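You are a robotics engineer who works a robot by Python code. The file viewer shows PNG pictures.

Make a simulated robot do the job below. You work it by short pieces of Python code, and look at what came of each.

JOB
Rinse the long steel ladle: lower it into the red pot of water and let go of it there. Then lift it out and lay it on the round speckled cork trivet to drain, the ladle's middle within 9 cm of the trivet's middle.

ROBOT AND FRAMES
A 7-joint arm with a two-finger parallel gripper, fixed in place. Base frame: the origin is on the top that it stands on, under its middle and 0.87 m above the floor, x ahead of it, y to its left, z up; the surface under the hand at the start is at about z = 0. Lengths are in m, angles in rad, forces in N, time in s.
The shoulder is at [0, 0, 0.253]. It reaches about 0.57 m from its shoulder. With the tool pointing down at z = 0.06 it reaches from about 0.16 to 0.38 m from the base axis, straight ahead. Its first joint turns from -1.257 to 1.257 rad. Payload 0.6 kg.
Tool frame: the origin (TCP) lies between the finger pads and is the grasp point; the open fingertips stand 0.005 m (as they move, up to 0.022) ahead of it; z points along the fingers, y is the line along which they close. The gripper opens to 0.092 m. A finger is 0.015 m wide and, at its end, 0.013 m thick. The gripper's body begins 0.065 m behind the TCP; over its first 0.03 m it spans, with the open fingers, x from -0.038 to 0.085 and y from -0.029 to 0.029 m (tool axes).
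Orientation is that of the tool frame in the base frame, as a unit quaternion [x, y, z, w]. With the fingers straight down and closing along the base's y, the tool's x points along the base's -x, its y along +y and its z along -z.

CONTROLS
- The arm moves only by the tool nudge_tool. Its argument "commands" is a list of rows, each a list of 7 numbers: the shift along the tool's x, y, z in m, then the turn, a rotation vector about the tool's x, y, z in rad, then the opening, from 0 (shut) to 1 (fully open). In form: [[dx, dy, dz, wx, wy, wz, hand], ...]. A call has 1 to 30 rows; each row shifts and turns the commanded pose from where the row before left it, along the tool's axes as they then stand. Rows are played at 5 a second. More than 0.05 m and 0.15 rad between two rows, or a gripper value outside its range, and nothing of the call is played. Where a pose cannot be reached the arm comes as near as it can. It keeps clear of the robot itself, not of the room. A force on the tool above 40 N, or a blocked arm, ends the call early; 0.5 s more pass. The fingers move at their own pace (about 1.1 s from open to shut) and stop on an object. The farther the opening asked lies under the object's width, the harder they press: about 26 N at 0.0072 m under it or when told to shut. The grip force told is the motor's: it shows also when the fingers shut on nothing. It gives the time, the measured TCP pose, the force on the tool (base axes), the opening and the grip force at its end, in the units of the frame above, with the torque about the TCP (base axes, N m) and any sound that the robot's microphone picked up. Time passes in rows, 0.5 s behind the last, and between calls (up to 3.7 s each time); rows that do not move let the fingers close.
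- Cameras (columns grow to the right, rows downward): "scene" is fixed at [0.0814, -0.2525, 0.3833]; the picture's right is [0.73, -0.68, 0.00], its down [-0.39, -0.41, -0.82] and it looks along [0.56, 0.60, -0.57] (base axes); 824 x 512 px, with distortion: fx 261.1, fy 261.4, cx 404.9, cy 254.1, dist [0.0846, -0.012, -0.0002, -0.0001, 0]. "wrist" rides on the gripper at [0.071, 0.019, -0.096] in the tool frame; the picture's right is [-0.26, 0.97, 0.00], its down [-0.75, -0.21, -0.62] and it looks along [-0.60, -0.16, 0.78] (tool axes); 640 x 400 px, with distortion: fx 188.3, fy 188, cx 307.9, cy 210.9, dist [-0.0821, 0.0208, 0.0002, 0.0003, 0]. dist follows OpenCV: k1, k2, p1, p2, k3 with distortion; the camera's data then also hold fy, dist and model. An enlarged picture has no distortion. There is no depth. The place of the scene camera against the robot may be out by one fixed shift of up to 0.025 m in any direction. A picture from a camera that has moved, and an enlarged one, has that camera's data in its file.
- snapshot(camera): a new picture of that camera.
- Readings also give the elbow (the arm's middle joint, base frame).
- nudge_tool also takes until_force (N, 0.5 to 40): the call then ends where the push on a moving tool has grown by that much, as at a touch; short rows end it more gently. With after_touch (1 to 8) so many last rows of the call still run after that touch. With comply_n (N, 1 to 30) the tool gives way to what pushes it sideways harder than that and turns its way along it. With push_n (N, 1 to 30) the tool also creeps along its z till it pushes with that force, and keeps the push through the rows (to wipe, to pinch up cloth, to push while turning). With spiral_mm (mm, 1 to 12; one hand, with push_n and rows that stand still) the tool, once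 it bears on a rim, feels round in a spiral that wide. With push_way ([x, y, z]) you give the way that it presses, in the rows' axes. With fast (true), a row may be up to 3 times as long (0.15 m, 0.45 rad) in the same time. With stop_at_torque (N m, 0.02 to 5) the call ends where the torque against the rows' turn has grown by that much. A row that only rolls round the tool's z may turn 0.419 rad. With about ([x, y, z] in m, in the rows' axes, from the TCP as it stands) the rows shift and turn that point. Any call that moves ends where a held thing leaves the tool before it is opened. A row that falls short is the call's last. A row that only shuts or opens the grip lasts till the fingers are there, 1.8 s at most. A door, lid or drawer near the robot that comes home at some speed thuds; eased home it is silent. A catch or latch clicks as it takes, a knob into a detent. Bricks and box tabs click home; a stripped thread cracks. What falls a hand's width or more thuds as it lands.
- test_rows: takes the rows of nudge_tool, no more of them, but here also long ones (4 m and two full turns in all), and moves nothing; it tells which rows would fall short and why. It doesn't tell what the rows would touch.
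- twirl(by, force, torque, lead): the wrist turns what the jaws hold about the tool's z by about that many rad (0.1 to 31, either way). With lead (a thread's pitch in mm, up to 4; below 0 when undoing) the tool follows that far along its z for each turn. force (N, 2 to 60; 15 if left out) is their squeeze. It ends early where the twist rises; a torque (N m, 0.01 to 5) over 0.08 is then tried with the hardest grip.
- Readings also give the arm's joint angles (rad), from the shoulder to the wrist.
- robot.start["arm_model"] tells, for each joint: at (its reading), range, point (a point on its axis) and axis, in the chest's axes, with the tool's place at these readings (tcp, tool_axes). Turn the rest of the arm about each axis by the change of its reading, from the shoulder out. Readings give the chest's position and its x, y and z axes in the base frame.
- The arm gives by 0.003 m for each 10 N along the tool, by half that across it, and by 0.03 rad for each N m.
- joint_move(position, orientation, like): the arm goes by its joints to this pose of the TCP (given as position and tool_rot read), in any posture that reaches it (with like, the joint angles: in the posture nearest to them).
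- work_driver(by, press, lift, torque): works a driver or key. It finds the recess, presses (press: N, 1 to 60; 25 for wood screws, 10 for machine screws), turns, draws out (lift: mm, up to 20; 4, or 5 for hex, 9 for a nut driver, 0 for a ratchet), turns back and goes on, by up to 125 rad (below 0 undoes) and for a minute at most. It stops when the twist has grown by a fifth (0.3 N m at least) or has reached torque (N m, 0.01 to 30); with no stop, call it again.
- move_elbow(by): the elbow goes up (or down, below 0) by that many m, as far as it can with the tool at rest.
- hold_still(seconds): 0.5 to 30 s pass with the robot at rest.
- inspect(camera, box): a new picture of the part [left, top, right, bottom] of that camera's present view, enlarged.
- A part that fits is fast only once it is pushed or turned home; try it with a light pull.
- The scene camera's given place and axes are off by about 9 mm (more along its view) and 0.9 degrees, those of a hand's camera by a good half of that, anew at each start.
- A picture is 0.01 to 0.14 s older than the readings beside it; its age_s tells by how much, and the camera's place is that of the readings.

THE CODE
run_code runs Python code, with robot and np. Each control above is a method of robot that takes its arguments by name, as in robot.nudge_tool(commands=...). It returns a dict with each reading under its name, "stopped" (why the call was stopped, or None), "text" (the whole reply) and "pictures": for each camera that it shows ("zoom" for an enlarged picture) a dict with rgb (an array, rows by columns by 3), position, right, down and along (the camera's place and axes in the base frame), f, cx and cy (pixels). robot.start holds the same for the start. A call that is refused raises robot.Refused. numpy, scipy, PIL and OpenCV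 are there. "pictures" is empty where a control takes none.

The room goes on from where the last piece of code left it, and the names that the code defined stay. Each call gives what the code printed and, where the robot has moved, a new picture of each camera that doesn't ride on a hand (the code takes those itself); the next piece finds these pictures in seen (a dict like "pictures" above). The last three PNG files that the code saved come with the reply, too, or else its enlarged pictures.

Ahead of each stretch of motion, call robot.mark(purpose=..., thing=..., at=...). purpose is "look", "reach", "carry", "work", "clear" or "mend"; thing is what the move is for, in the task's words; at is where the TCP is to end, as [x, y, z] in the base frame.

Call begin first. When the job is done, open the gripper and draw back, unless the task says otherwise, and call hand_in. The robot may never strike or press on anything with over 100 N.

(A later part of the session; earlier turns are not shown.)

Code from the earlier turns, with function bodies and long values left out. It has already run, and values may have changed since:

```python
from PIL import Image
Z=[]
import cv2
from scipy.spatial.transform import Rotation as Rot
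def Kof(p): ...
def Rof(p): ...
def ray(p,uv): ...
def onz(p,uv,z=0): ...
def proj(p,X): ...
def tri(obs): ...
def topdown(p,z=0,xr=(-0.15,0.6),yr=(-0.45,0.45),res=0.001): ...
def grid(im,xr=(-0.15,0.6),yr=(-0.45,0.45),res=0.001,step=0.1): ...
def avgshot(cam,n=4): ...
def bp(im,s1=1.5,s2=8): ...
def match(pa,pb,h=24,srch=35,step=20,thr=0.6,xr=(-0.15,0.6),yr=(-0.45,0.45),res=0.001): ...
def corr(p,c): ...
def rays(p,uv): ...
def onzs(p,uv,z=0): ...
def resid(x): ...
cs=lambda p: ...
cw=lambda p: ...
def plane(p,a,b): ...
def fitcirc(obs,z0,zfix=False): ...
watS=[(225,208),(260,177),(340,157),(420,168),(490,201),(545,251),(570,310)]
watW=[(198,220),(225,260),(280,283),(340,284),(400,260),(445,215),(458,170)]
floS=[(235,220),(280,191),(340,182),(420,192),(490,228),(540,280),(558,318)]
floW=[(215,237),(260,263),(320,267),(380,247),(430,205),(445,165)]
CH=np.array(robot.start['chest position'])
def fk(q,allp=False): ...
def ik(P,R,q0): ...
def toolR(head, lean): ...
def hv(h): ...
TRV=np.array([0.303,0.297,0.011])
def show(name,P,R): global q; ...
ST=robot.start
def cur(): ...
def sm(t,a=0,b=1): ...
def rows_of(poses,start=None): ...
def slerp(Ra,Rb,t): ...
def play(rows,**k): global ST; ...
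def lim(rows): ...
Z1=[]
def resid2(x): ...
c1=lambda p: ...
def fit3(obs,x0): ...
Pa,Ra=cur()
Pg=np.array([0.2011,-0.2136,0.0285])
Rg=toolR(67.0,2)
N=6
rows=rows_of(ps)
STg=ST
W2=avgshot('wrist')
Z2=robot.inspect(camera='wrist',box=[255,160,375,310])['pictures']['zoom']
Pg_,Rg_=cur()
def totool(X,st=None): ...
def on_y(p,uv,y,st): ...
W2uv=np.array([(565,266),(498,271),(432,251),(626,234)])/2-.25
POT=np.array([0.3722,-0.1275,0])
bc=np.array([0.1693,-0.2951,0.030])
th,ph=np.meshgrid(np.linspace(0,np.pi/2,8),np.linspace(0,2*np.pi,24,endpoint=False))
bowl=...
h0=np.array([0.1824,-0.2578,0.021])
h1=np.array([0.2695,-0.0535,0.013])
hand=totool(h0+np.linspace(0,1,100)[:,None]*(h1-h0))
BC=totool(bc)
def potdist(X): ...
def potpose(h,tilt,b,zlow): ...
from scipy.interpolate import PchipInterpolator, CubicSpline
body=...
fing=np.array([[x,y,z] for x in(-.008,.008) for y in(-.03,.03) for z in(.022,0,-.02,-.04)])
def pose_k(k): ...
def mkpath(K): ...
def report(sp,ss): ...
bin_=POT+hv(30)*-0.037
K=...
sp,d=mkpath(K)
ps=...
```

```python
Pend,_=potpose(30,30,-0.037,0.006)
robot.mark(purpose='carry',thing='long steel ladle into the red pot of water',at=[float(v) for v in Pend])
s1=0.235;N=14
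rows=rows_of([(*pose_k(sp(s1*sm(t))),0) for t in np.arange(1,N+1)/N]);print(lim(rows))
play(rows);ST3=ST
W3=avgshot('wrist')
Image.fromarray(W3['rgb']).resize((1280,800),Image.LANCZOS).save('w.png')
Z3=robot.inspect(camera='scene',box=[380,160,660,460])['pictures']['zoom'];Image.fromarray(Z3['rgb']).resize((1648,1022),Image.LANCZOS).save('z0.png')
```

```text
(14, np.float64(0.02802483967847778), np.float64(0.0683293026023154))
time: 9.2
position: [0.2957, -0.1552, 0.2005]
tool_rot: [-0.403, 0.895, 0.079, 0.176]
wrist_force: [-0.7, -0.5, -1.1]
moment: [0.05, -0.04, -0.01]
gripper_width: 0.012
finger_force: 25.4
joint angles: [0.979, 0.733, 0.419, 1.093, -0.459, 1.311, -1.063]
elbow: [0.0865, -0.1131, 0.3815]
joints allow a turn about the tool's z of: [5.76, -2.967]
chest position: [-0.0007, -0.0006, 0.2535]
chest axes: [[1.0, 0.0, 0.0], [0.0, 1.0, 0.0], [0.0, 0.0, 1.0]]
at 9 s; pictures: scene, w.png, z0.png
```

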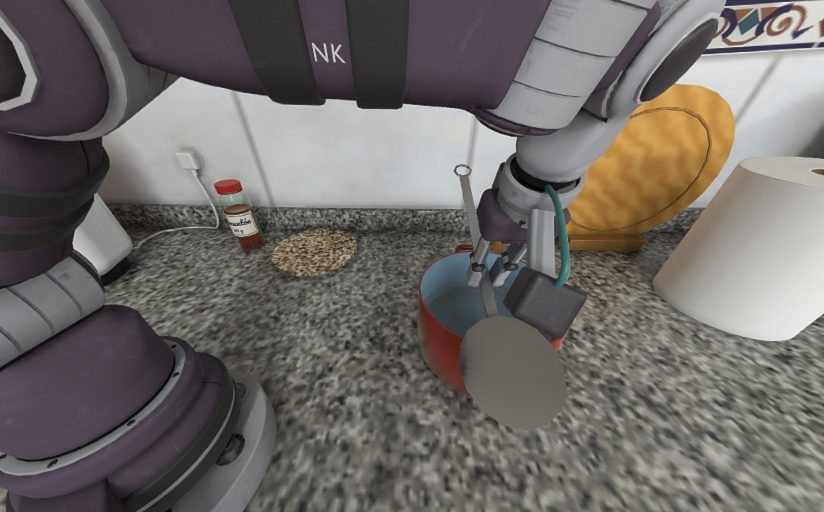

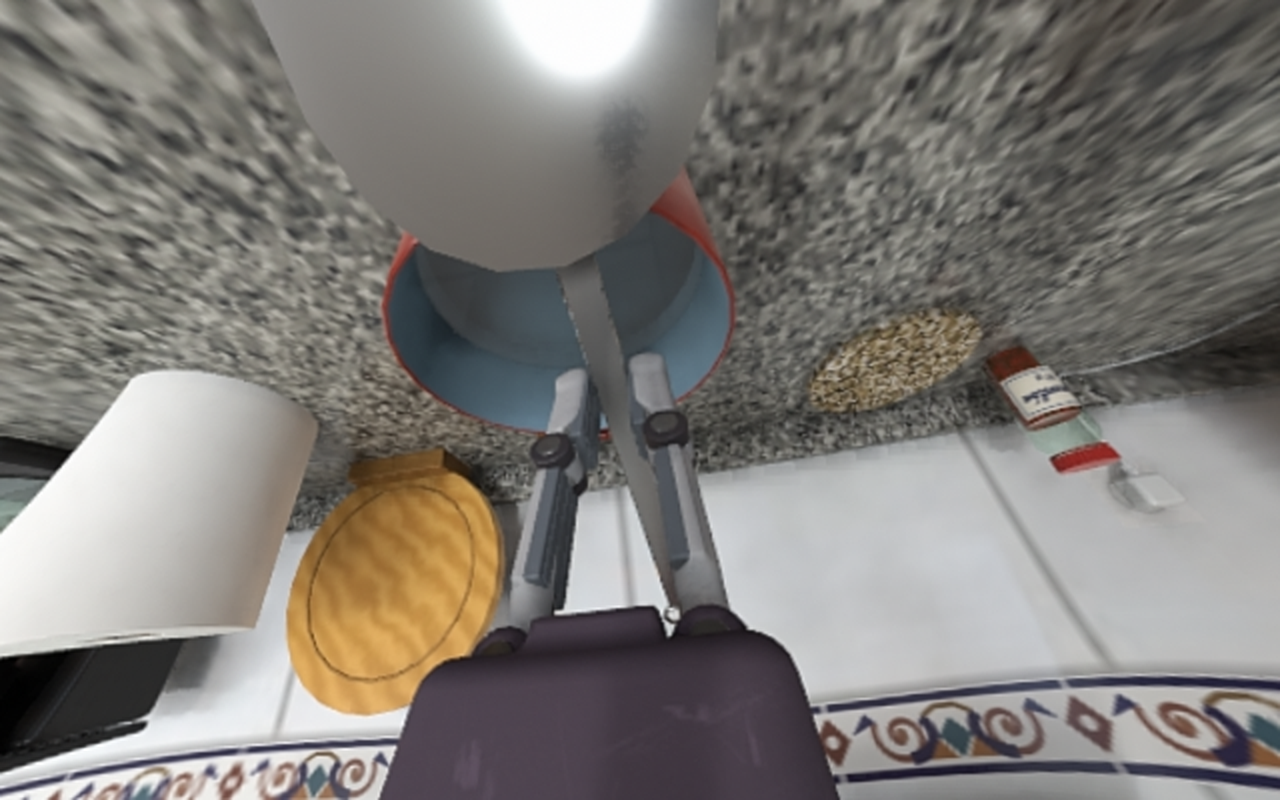

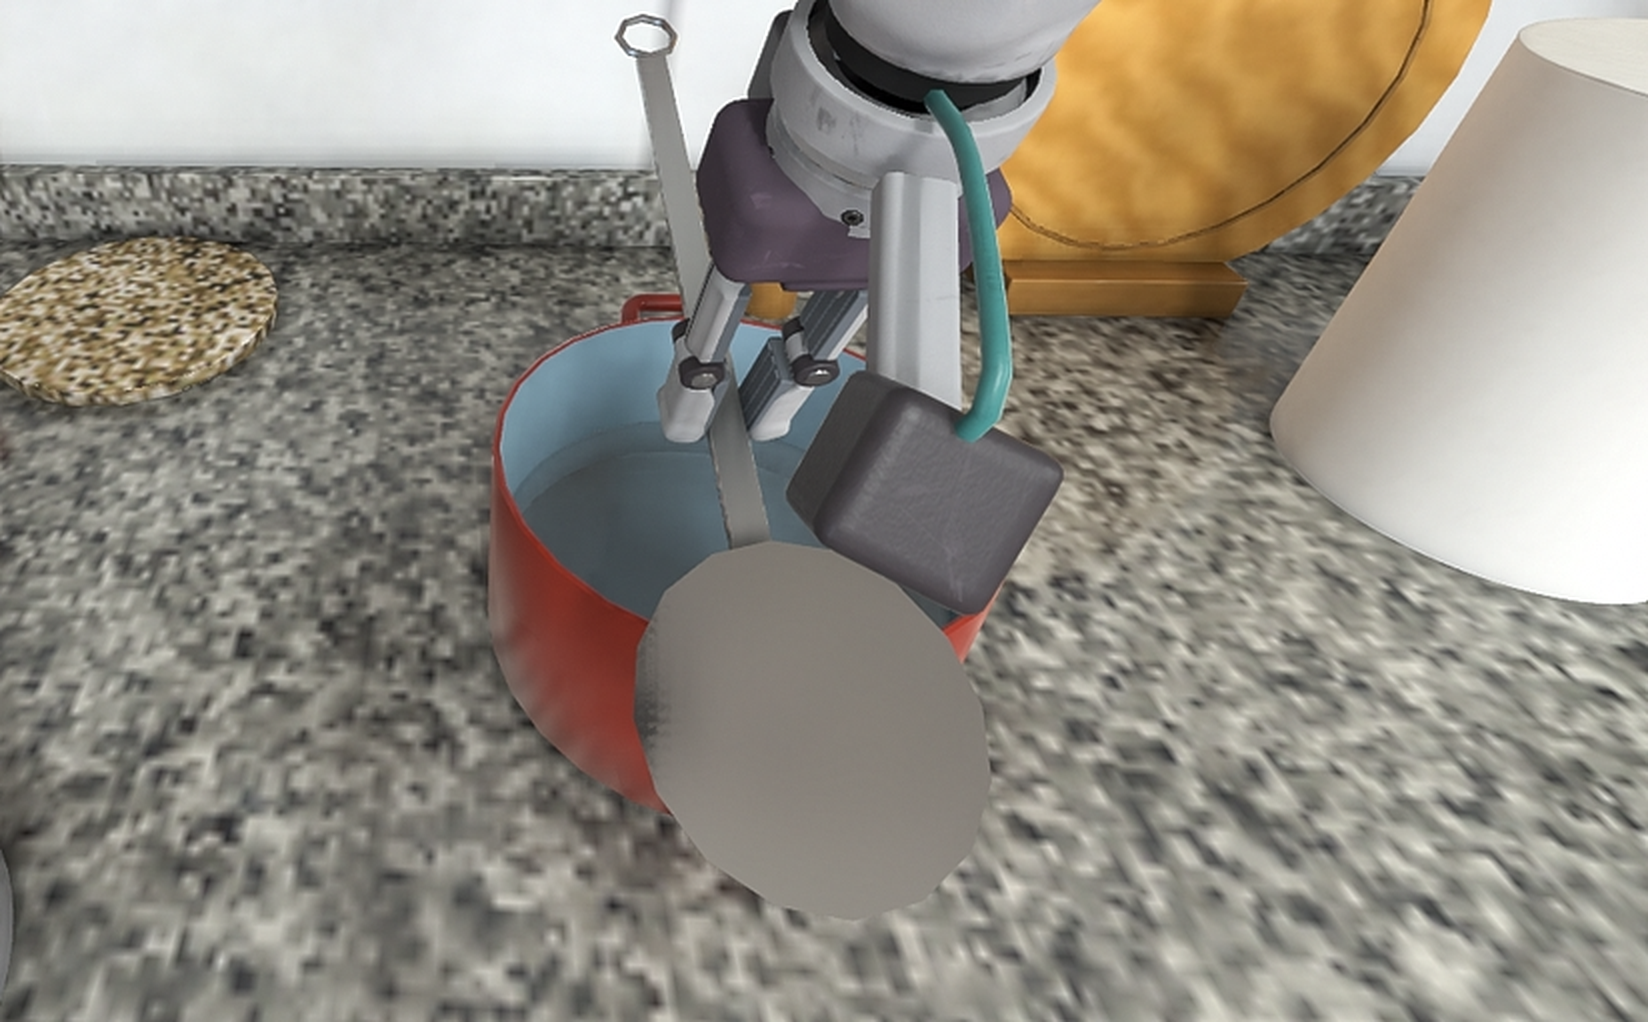

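```python
def overlay(p,sets,name,sc=2):
    a=np.array(Image.fromarray(p['rgb']).resize((p['rgb'].shape[1]*sc,p['rgb'].shape[0]*sc),Image.LANCZOS))
    for X,c in sets:
        X=X[((X-p['position'])@p['along'])>0.02]
        if len(X)==0: continue
        for q_ in proj(p,X)*sc+(sc-1)/2:
            if abs(q_).max()<5000: cv2.circle(a,(int(round(q_[0])),int(round(q_[1]))),2,c,-1)
    Image.fromarray(a).save(name)
def circ(c,r,z): a=np.linspace(0,2*np.pi,72);return np.c_[c[0]+r*np.cos(a),c[1]+r*np.sin(a),np.full(72,z)]
P,R=cur()
overlay(cs(Z3),[(bowl[7::8]@R.T+P,(0,255,0)),(hand[::3]@R.T+P,(255,255,0)),(body[-6:]@R.T+P,(255,0,255)),(circ(POT,.1005,.1055),(0,255,255))],'z0.png')
overlay(c1(W3),[(bowl[7::8]@R.T+P,(0,255,0)),(hand[::3]@R.T+P,(255,255,0)),(circ(POT,.1005,.1055),(0,255,255)),(circ(TRV,.1,.011),(255,0,255))],'w.png')
X,e=tri([(cs(Z3),(323,18)),(c1(W3),(336,307))]);print('ring',totool(X,ST),e)
X,e=tri([(cs(Z3),(770/2,541/2)),(c1(W3),(565/2,266/2))]);print('vertex',totool(X,ST),e)
X,e=tri([(cs(Z3),(712/2,552/2)),(c1(W3),(565/2,266/2))]);print('vertex',totool(X,ST),e)
```

```text
ring [-0.1691 -0.0039  0.0143] [0.002426939395402568, 0.0024269393954025665]
vertex [ 0.0486  0.0016 -0.0015] [0.0005786978440050881, 0.0005786978440050405]
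vertex [ 0.0241 -0.0125  0.0856] [0.003692524167825149, 0.0036925241678251626]
at 9 s; pictures: z0.png, w.png
```

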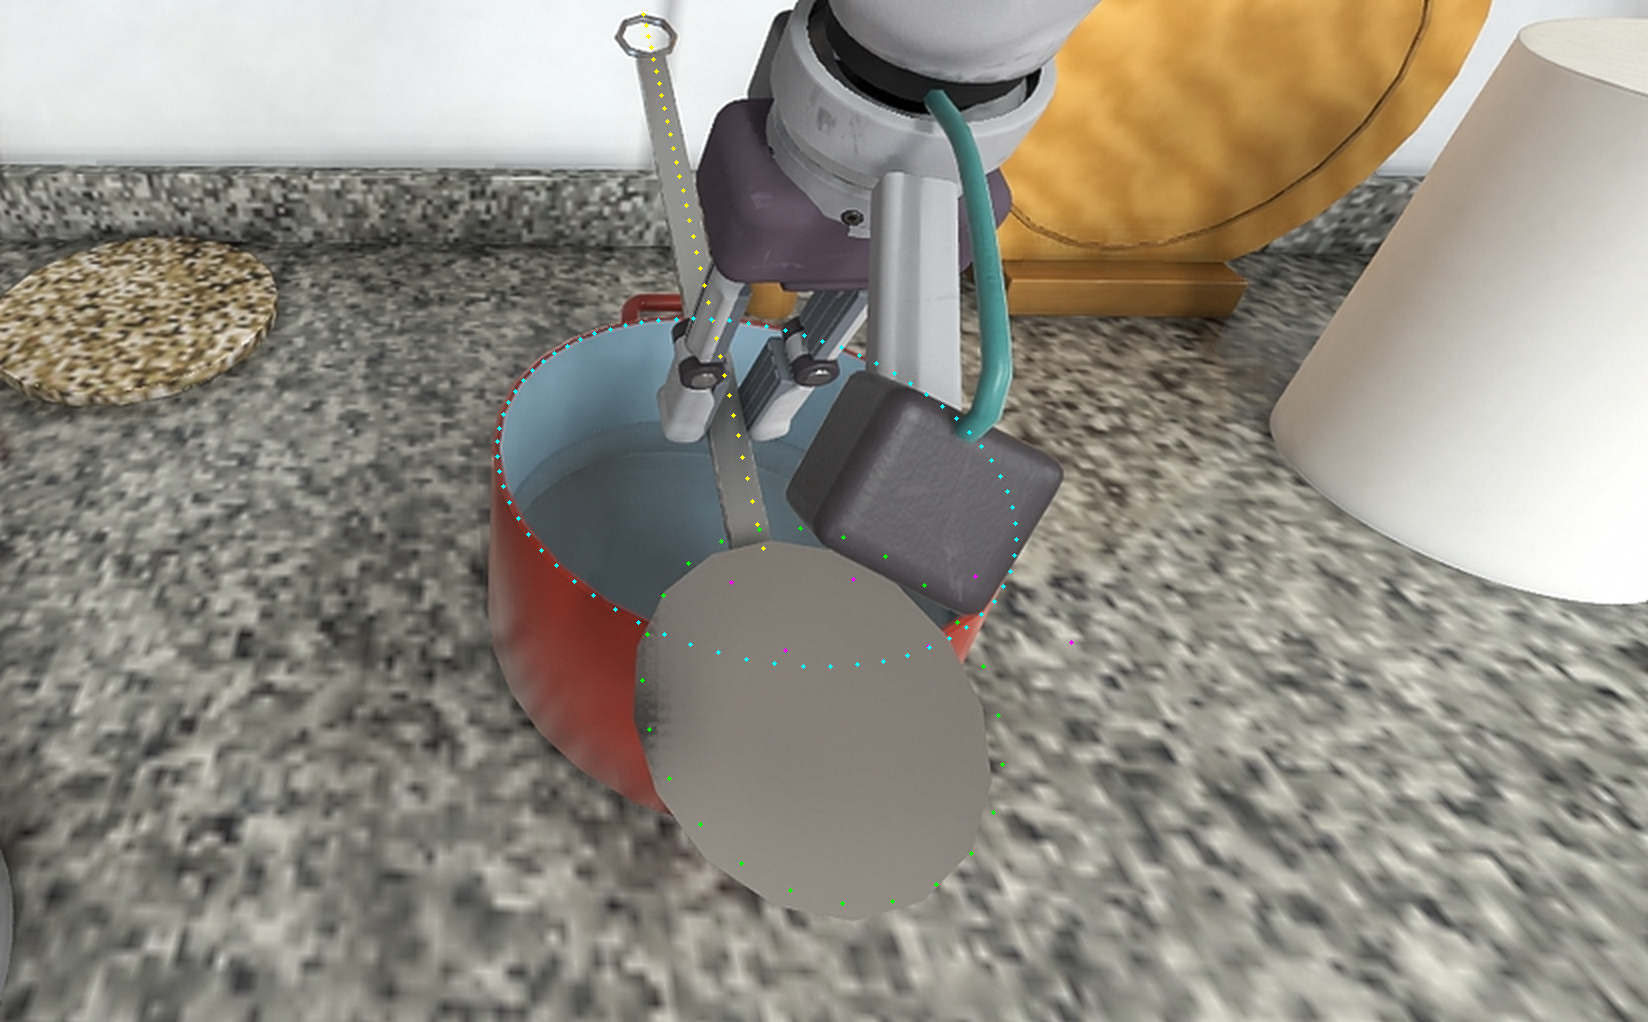

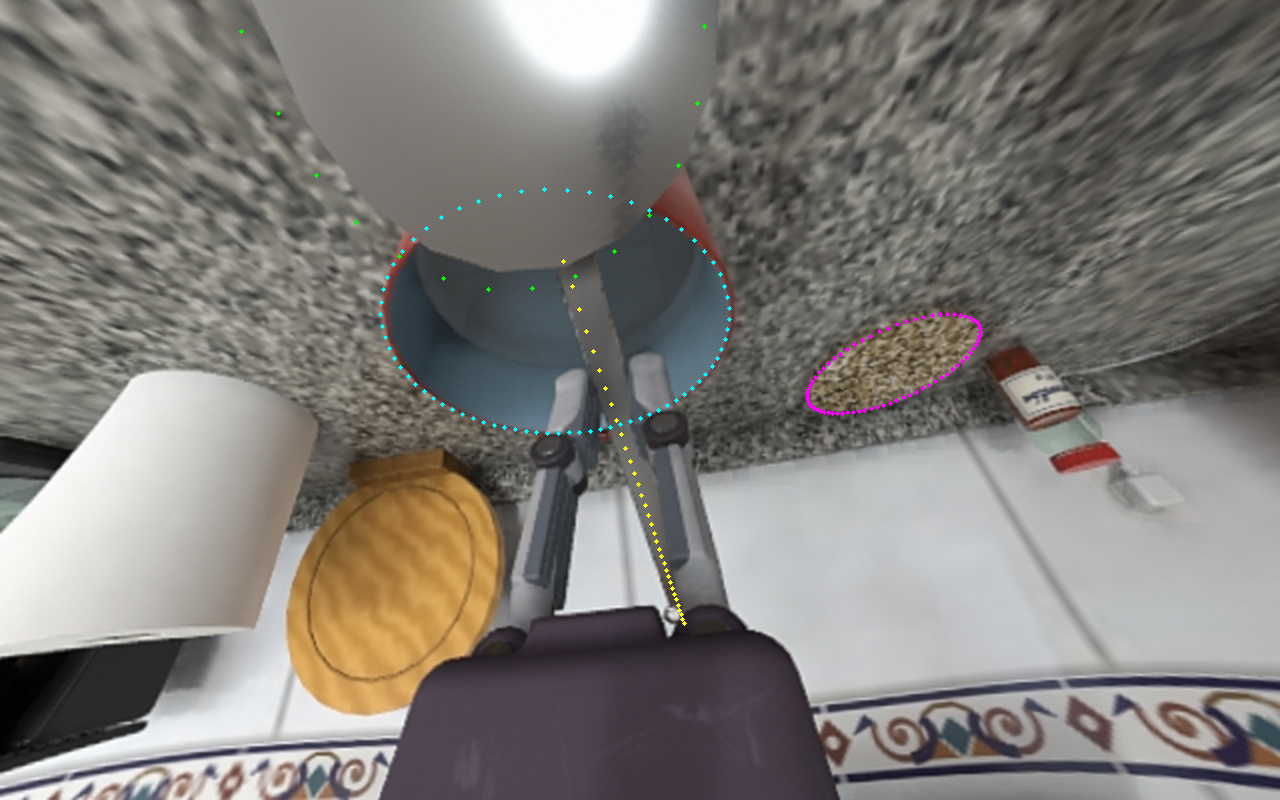

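```python
bowl=bowl+[0.002,0.003,0];hand=hand+[0,0,0.002]
body=np.array([[x,y,z] for x in (-.038,0,.038) for y in(-.029,0,.029) for z in(-.065,-.08,-.095)]+[[x,y,z] for x,z in((.085,-.087),(.096,-.102)) for y in (0.008,.02,.035)])
bin_=POT+hv(30)*-0.040
K=[[*bc,66.9,-2],[0.163,-0.292,0.09,67,4],[0.195,-0.265,0.152,60,14],[0.275,-0.19,0.168,42,26],[0.333,-0.152,0.142,31,31],[bin_[0]+.001,bin_[1]-.002,0.10,30,31],[bin_[0]+.001,bin_[1]-.002,0.066,30,30]]
sp,d=mkpath(K);N=14
ss=[s1+(d[-1]-s1)*sm(t) for t in np.arange(1,N+1)/N]
rows=rows_of([(*pose_k(sp(s)),0) for s in ss]);print(lim(rows));report(sp,ss[-1:])
play(rows)
def look(box=[380,160,660,460]):
    global Wl,Zl
    Wl=avgshot('wrist');Zl=robot.inspect(camera='scene',box=box)['pictures']['zoom']
    overlay(Wl,[],'w.png');overlay(Zl,[],'z0.png')
look([410,200,610,400])
```

```text
(14, np.float64(0.02315443121906985), np.float64(0.07083918844817527))
0.423 [ 0.4013 -0.1099  0.1108] h 0.024 b 0.019 body 0.039 f 0.036 low 0.031 wrist 0.358
time: 12.4
position: [0.4007, -0.11, 0.1108]
tool_rot: [-0.25, 0.933, 0.068, 0.249]
wrist_force: [0.2, 0.0, -0.8]
moment: [0.0, -0.03, -0.02]
gripper_width: 0.012
finger_force: 26.0
joint angles: [0.637, 1.086, 0.356, 0.942, -0.201, 0.853, -0.864]
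elbow: [0.1492, -0.1029, 0.3255]
joints allow a turn about the tool's z of: [5.061, -2.967]
chest position: [-0.0007, -0.0006, 0.2535]
chest axes: [[1.0, 0.0, 0.0], [0.0, 1.0, 0.0], [0.0, 0.0, 1.0]]
at 12 s; pictures: scene, w.png, z0.png
```

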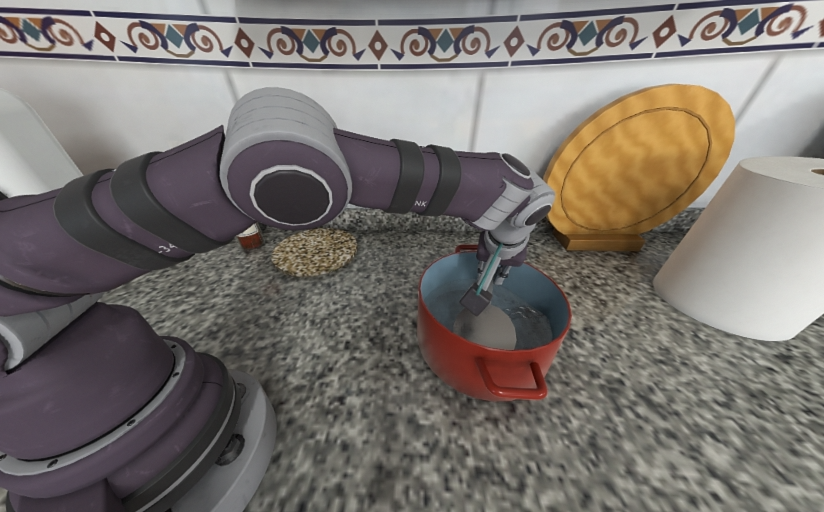

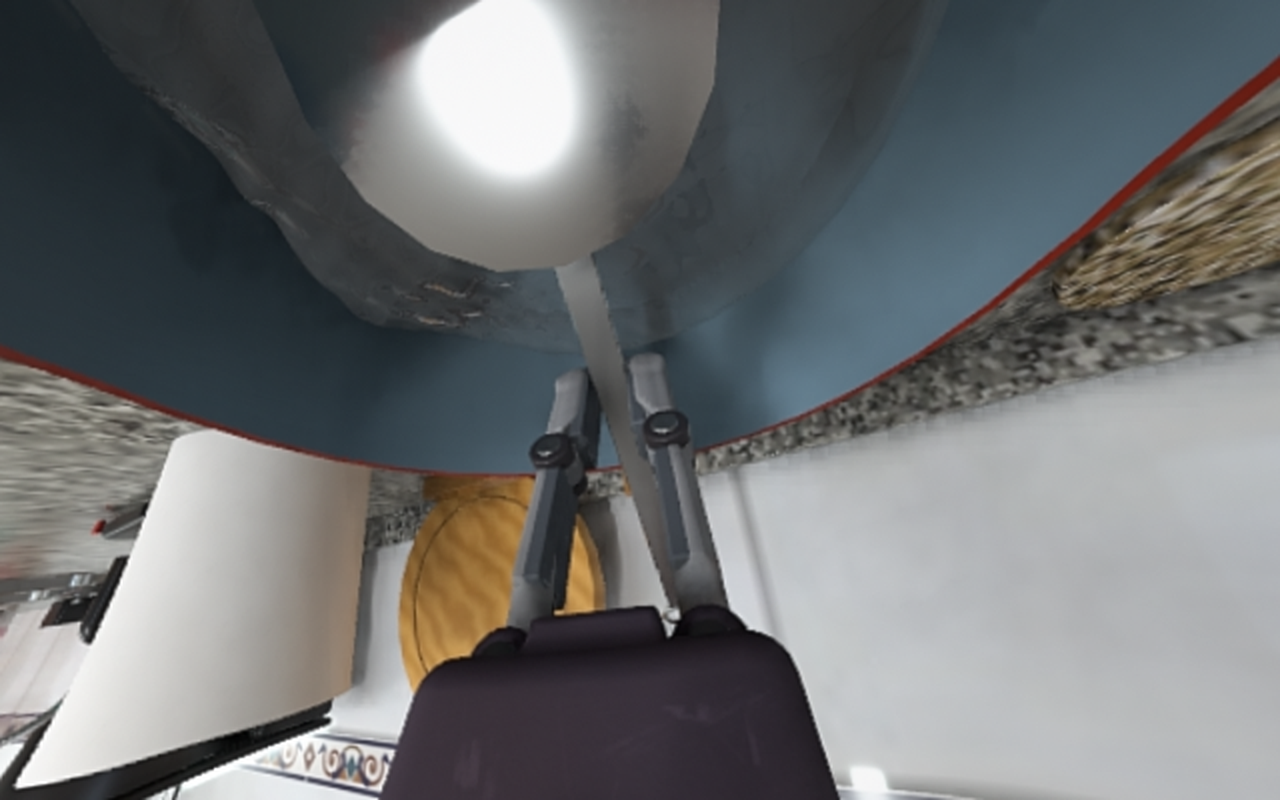

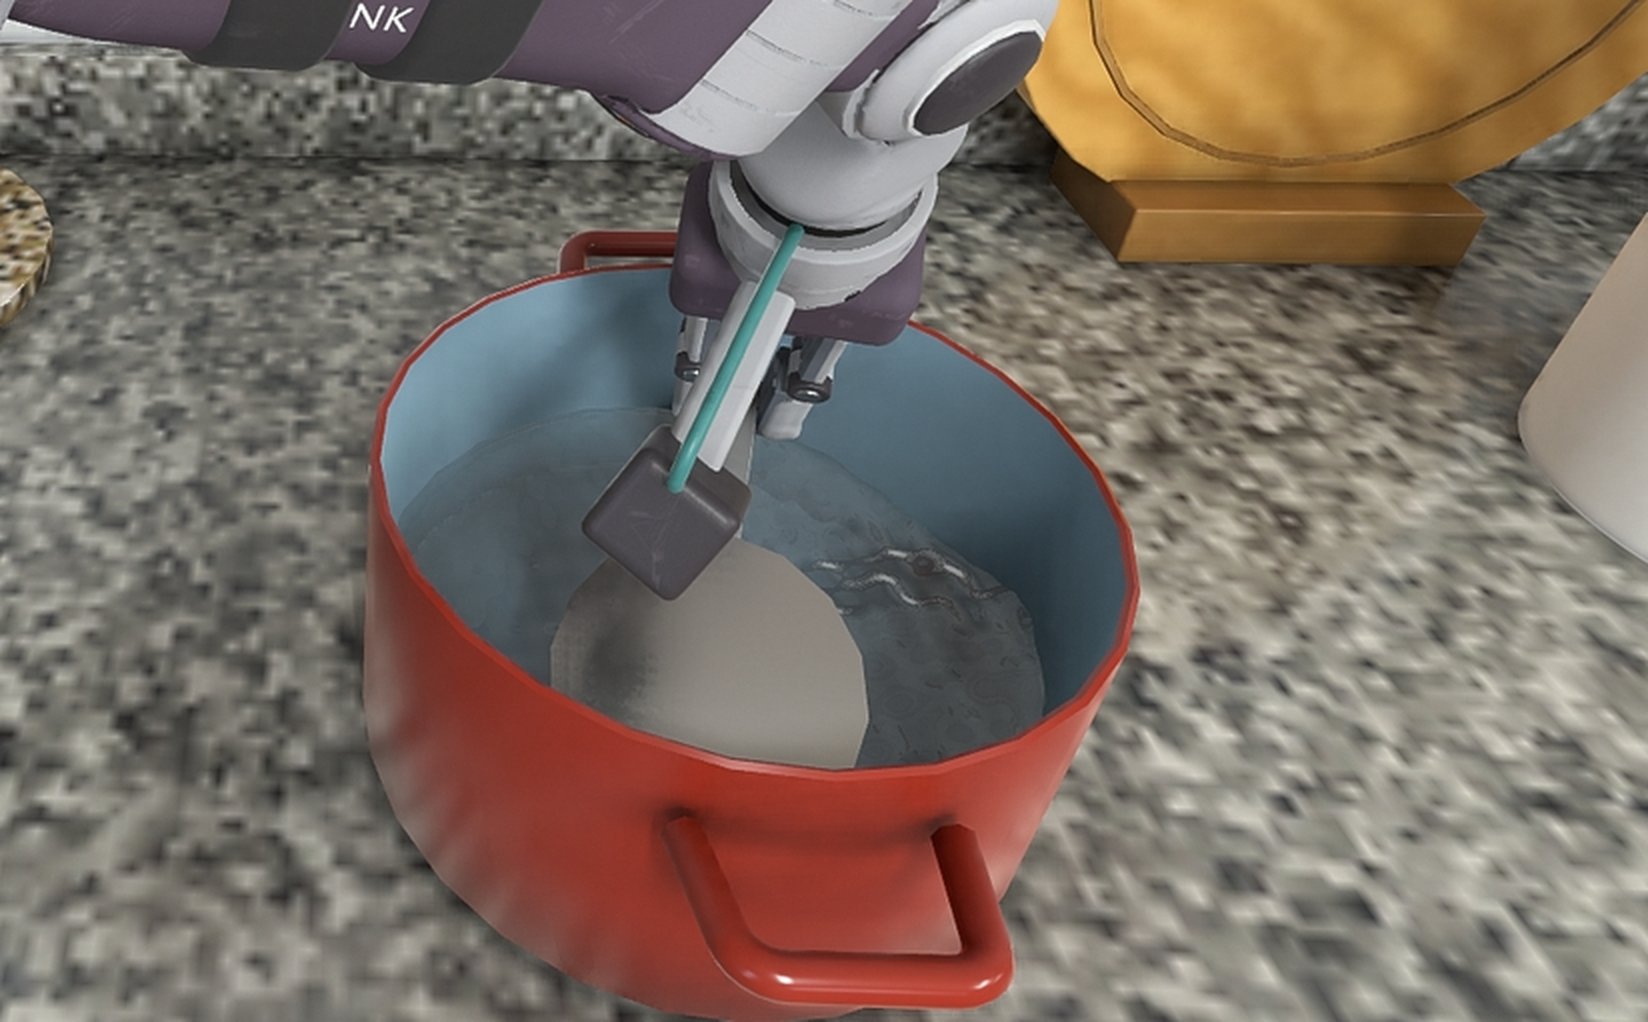

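```python
Pa,Ra=cur()
rows=rows_of([(Pa-[0,0,0.0025*i],Ra,0) for i in range(1,14)])
play(rows,until_force=2.0);print(ST['stopped'])
P,R=cur();print('low',(bowl@R.T+P)[:,2].min(),'handle-rim',potdist(hand@R.T+P),'body',potdist(body@R.T+P))
look([410,200,610,400]);W4=Wl;ST4=ST
Z4=robot.inspect(camera='wrist',box=[255,160,375,310])['pictures']['zoom'];overlay(Z4,[],'z1.png')
```

```text
time: 14.6
position: [0.4013, -0.1093, 0.0935]
tool_rot: [-0.25, 0.933, 0.068, 0.249]
wrist_force: [0.3, 0.4, 0.3]
moment: [-0.03, -0.01, 0.02]
gripper_width: 0.0114
finger_force: 25.8
joint angles: [0.628, 1.126, 0.342, 0.948, -0.202, 0.81, -0.876]
elbow: [0.1523, -0.0994, 0.3139]
joints allow a turn about the tool's z of: [5.061, -2.967]
chest position: [-0.0007, -0.0006, 0.2535]
chest axes: [[1.0, 0.0, 0.0], [0.0, 1.0, 0.0], [0.0, 0.0, 1.0]]
stopped in row 8: the force on the tool changed by as much as was asked; the commanded pose now lies on the row's line, as far along as the tool got
stopped in row 8: the force on the tool changed by as much as was asked; the commanded pose now lies on the row's line, as far along as the tool got
low 0.014118142892745808 handle-rim 0.009254386930694922 body 0.0219787147142034
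at 16 s; pictures: scene, w.png, z0.png, z1.png
```

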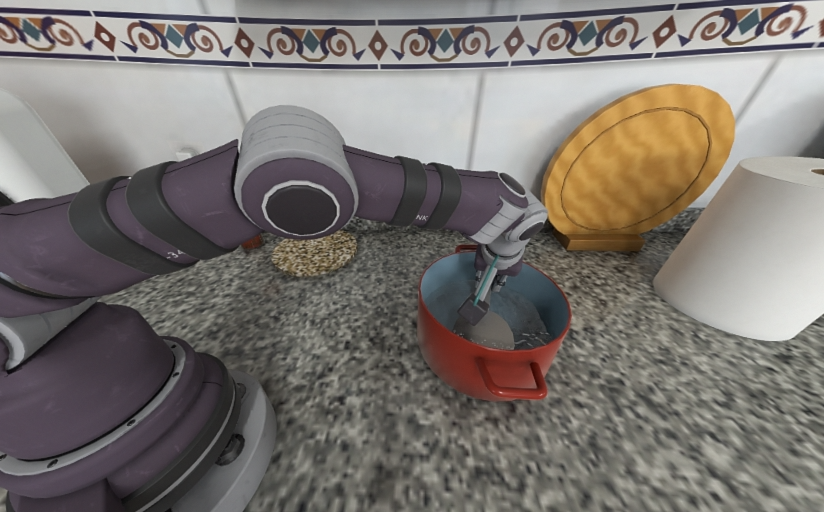

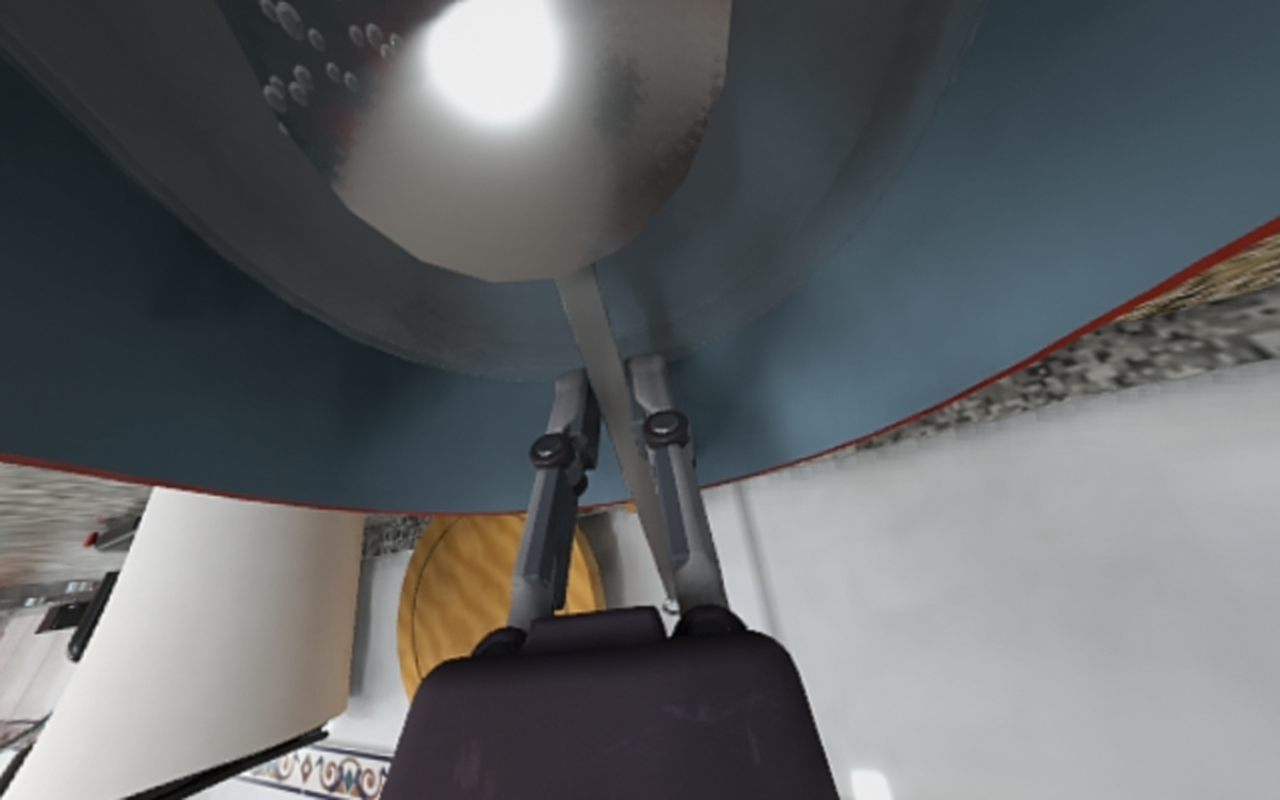

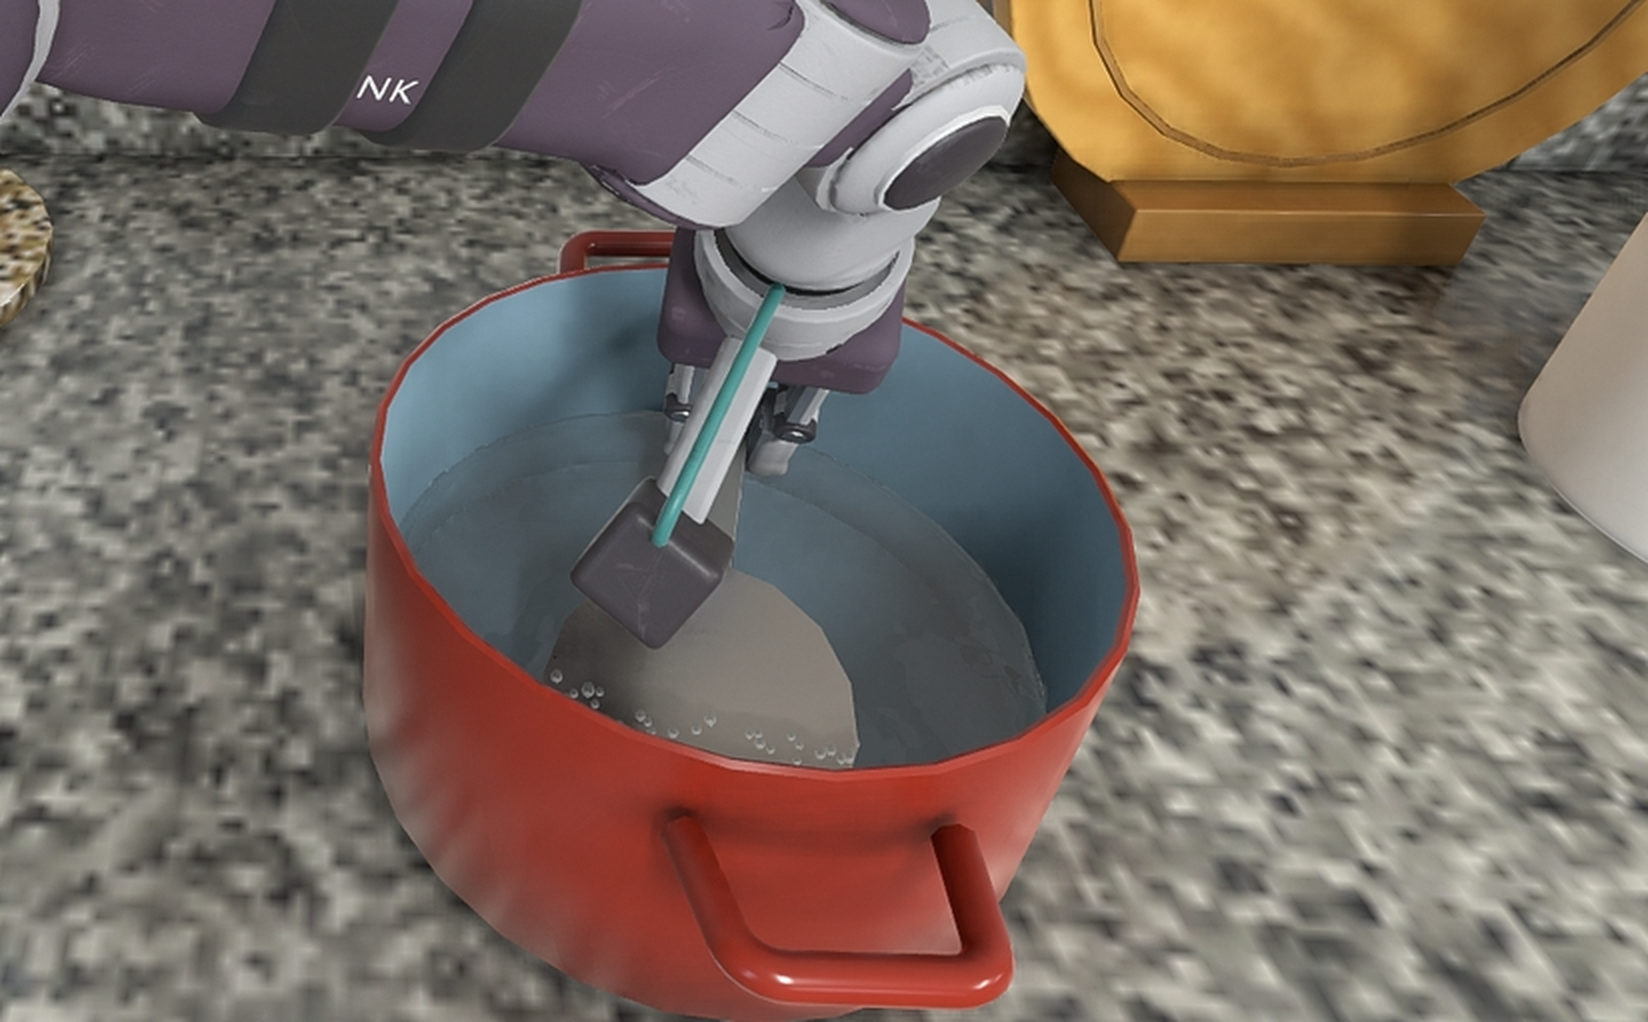

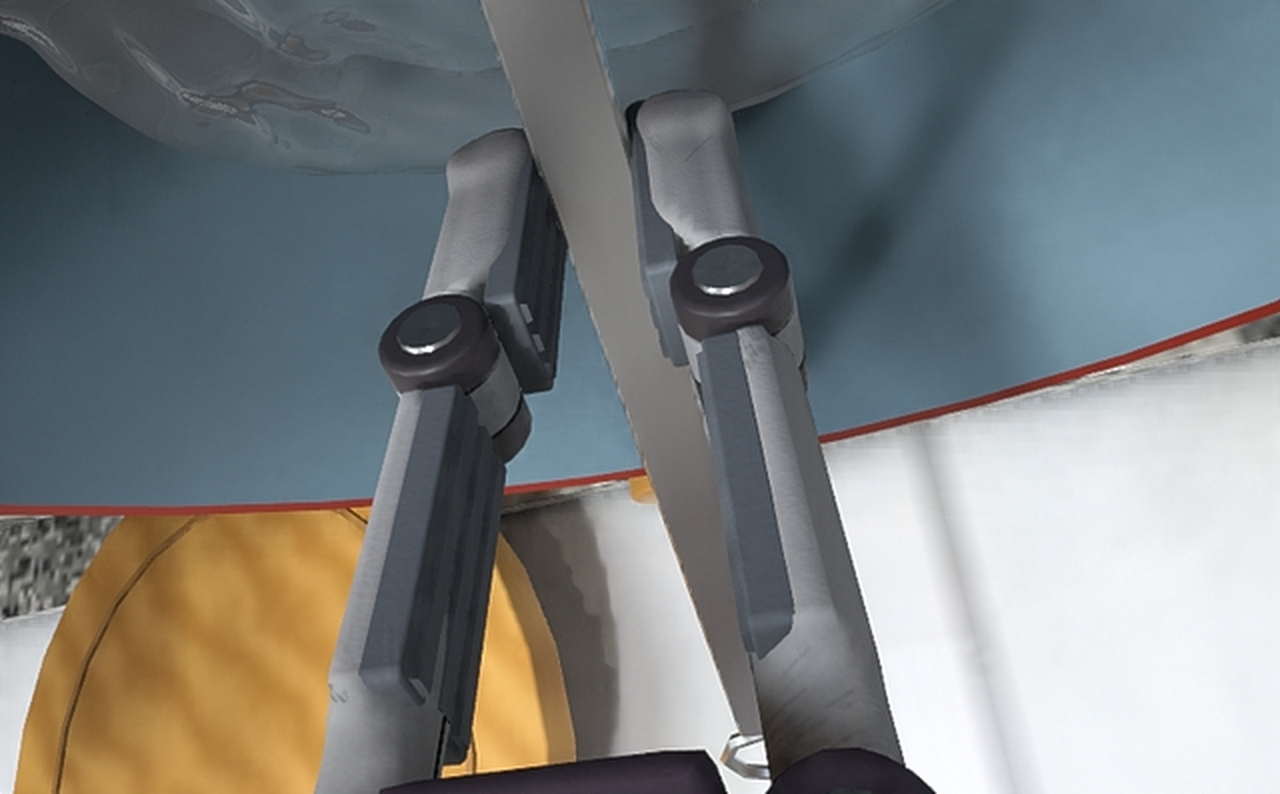

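```python
Pa,Ra=cur();piv=Pa+Ra@np.array([0.118,0,0.026])
ps=[]
for t in (1/3,2/3,1):
    R=toolR(30,-(30-2.0*sm(t)));ps.append((piv+R@Ra.T@(Pa-piv),R,0))
print(ps[-1][0])
play(rows_of(ps));ST5=ST
robot.mark(purpose='clear',thing='long steel ladle in the red pot of water',at=[float(v) for v in ST['position']])
play([[0,0,0,0,0,0,0.6]])
ST=robot.hold_still(seconds=2.0);print(ST['text'])
look([410,200,610,400]);W5=Wl;ST5=ST
Z5=robot.inspect(camera='wrist',box=[255,160,375,310])['pictures']['zoom'];overlay(Z5,[],'z1.png')
```

```text
[ 0.4036 -0.1078  0.0905]
time: 16.6
position: [0.4048, -0.108, 0.0915]
tool_rot: [-0.253, 0.936, 0.064, 0.236]
wrist_force: [-2.0, -0.5, 0.3]
moment: [0.05, -0.13, 0.02]
gripper_width: 0.0114
finger_force: 26.1
joint angles: [0.595, 1.152, 0.328, 0.887, -0.18, 0.85, -0.873]
elbow: [0.1528, -0.0976, 0.3113]
joints allow a turn about the tool's z of: [4.887, -2.967]
chest position: [-0.0007, -0.0006, 0.2535]
chest axes: [[1.0, 0.0, 0.0], [0.0, 1.0, 0.0], [0.0, 0.0, 1.0]]
time: 17.7
position: [0.4037, -0.1097, 0.0916]
tool_rot: [-0.252, 0.937, 0.062, 0.234]
wrist_force: [0.4, -0.2, -1.4]
mean force: [-0.17, -0.07, 0.06]
moment: [-0.03, 0.03, 0.01]
gripper_width: 0.0554
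finger_force: 0.0
joint angles: [0.592, 1.155, 0.325, 0.883, -0.178, 0.85, -0.874]
elbow: [0.1529, -0.0962, 0.3091]
joints allow a turn about the tool's z of: [4.887, -2.967]
chest position: [-0.0007, -0.0006, 0.2535]
chest axes: [[1.0, 0.0, 0.0], [0.0, 1.0, 0.0], [0.0, 0.0, 1.0]]
time: 19.7
position: [0.4037, -0.1097, 0.0917]
tool_rot: [-0.252, 0.937, 0.062, 0.234]
wrist_force: [-1.0, 0.5, 0.2]
mean force: [-0.17, -0.02, 0.06]
moment: [0.03, 0.01, -0.01]
gripper_width: 0.0554
finger_force: 0.1
joint angles: [0.592, 1.155, 0.325, 0.883, -0.178, 0.85, -0.874]
elbow: [0.1529, -0.0962, 0.3091]
chest position: [-0.0007, -0.0006, 0.2535]
chest axes: [[1.0, 0.0, 0.0], [0.0, 1.0, 0.0], [0.0, 0.0, 1.0]]
at 20 s; pictures: scene, w.png, z0.png, z1.png
```

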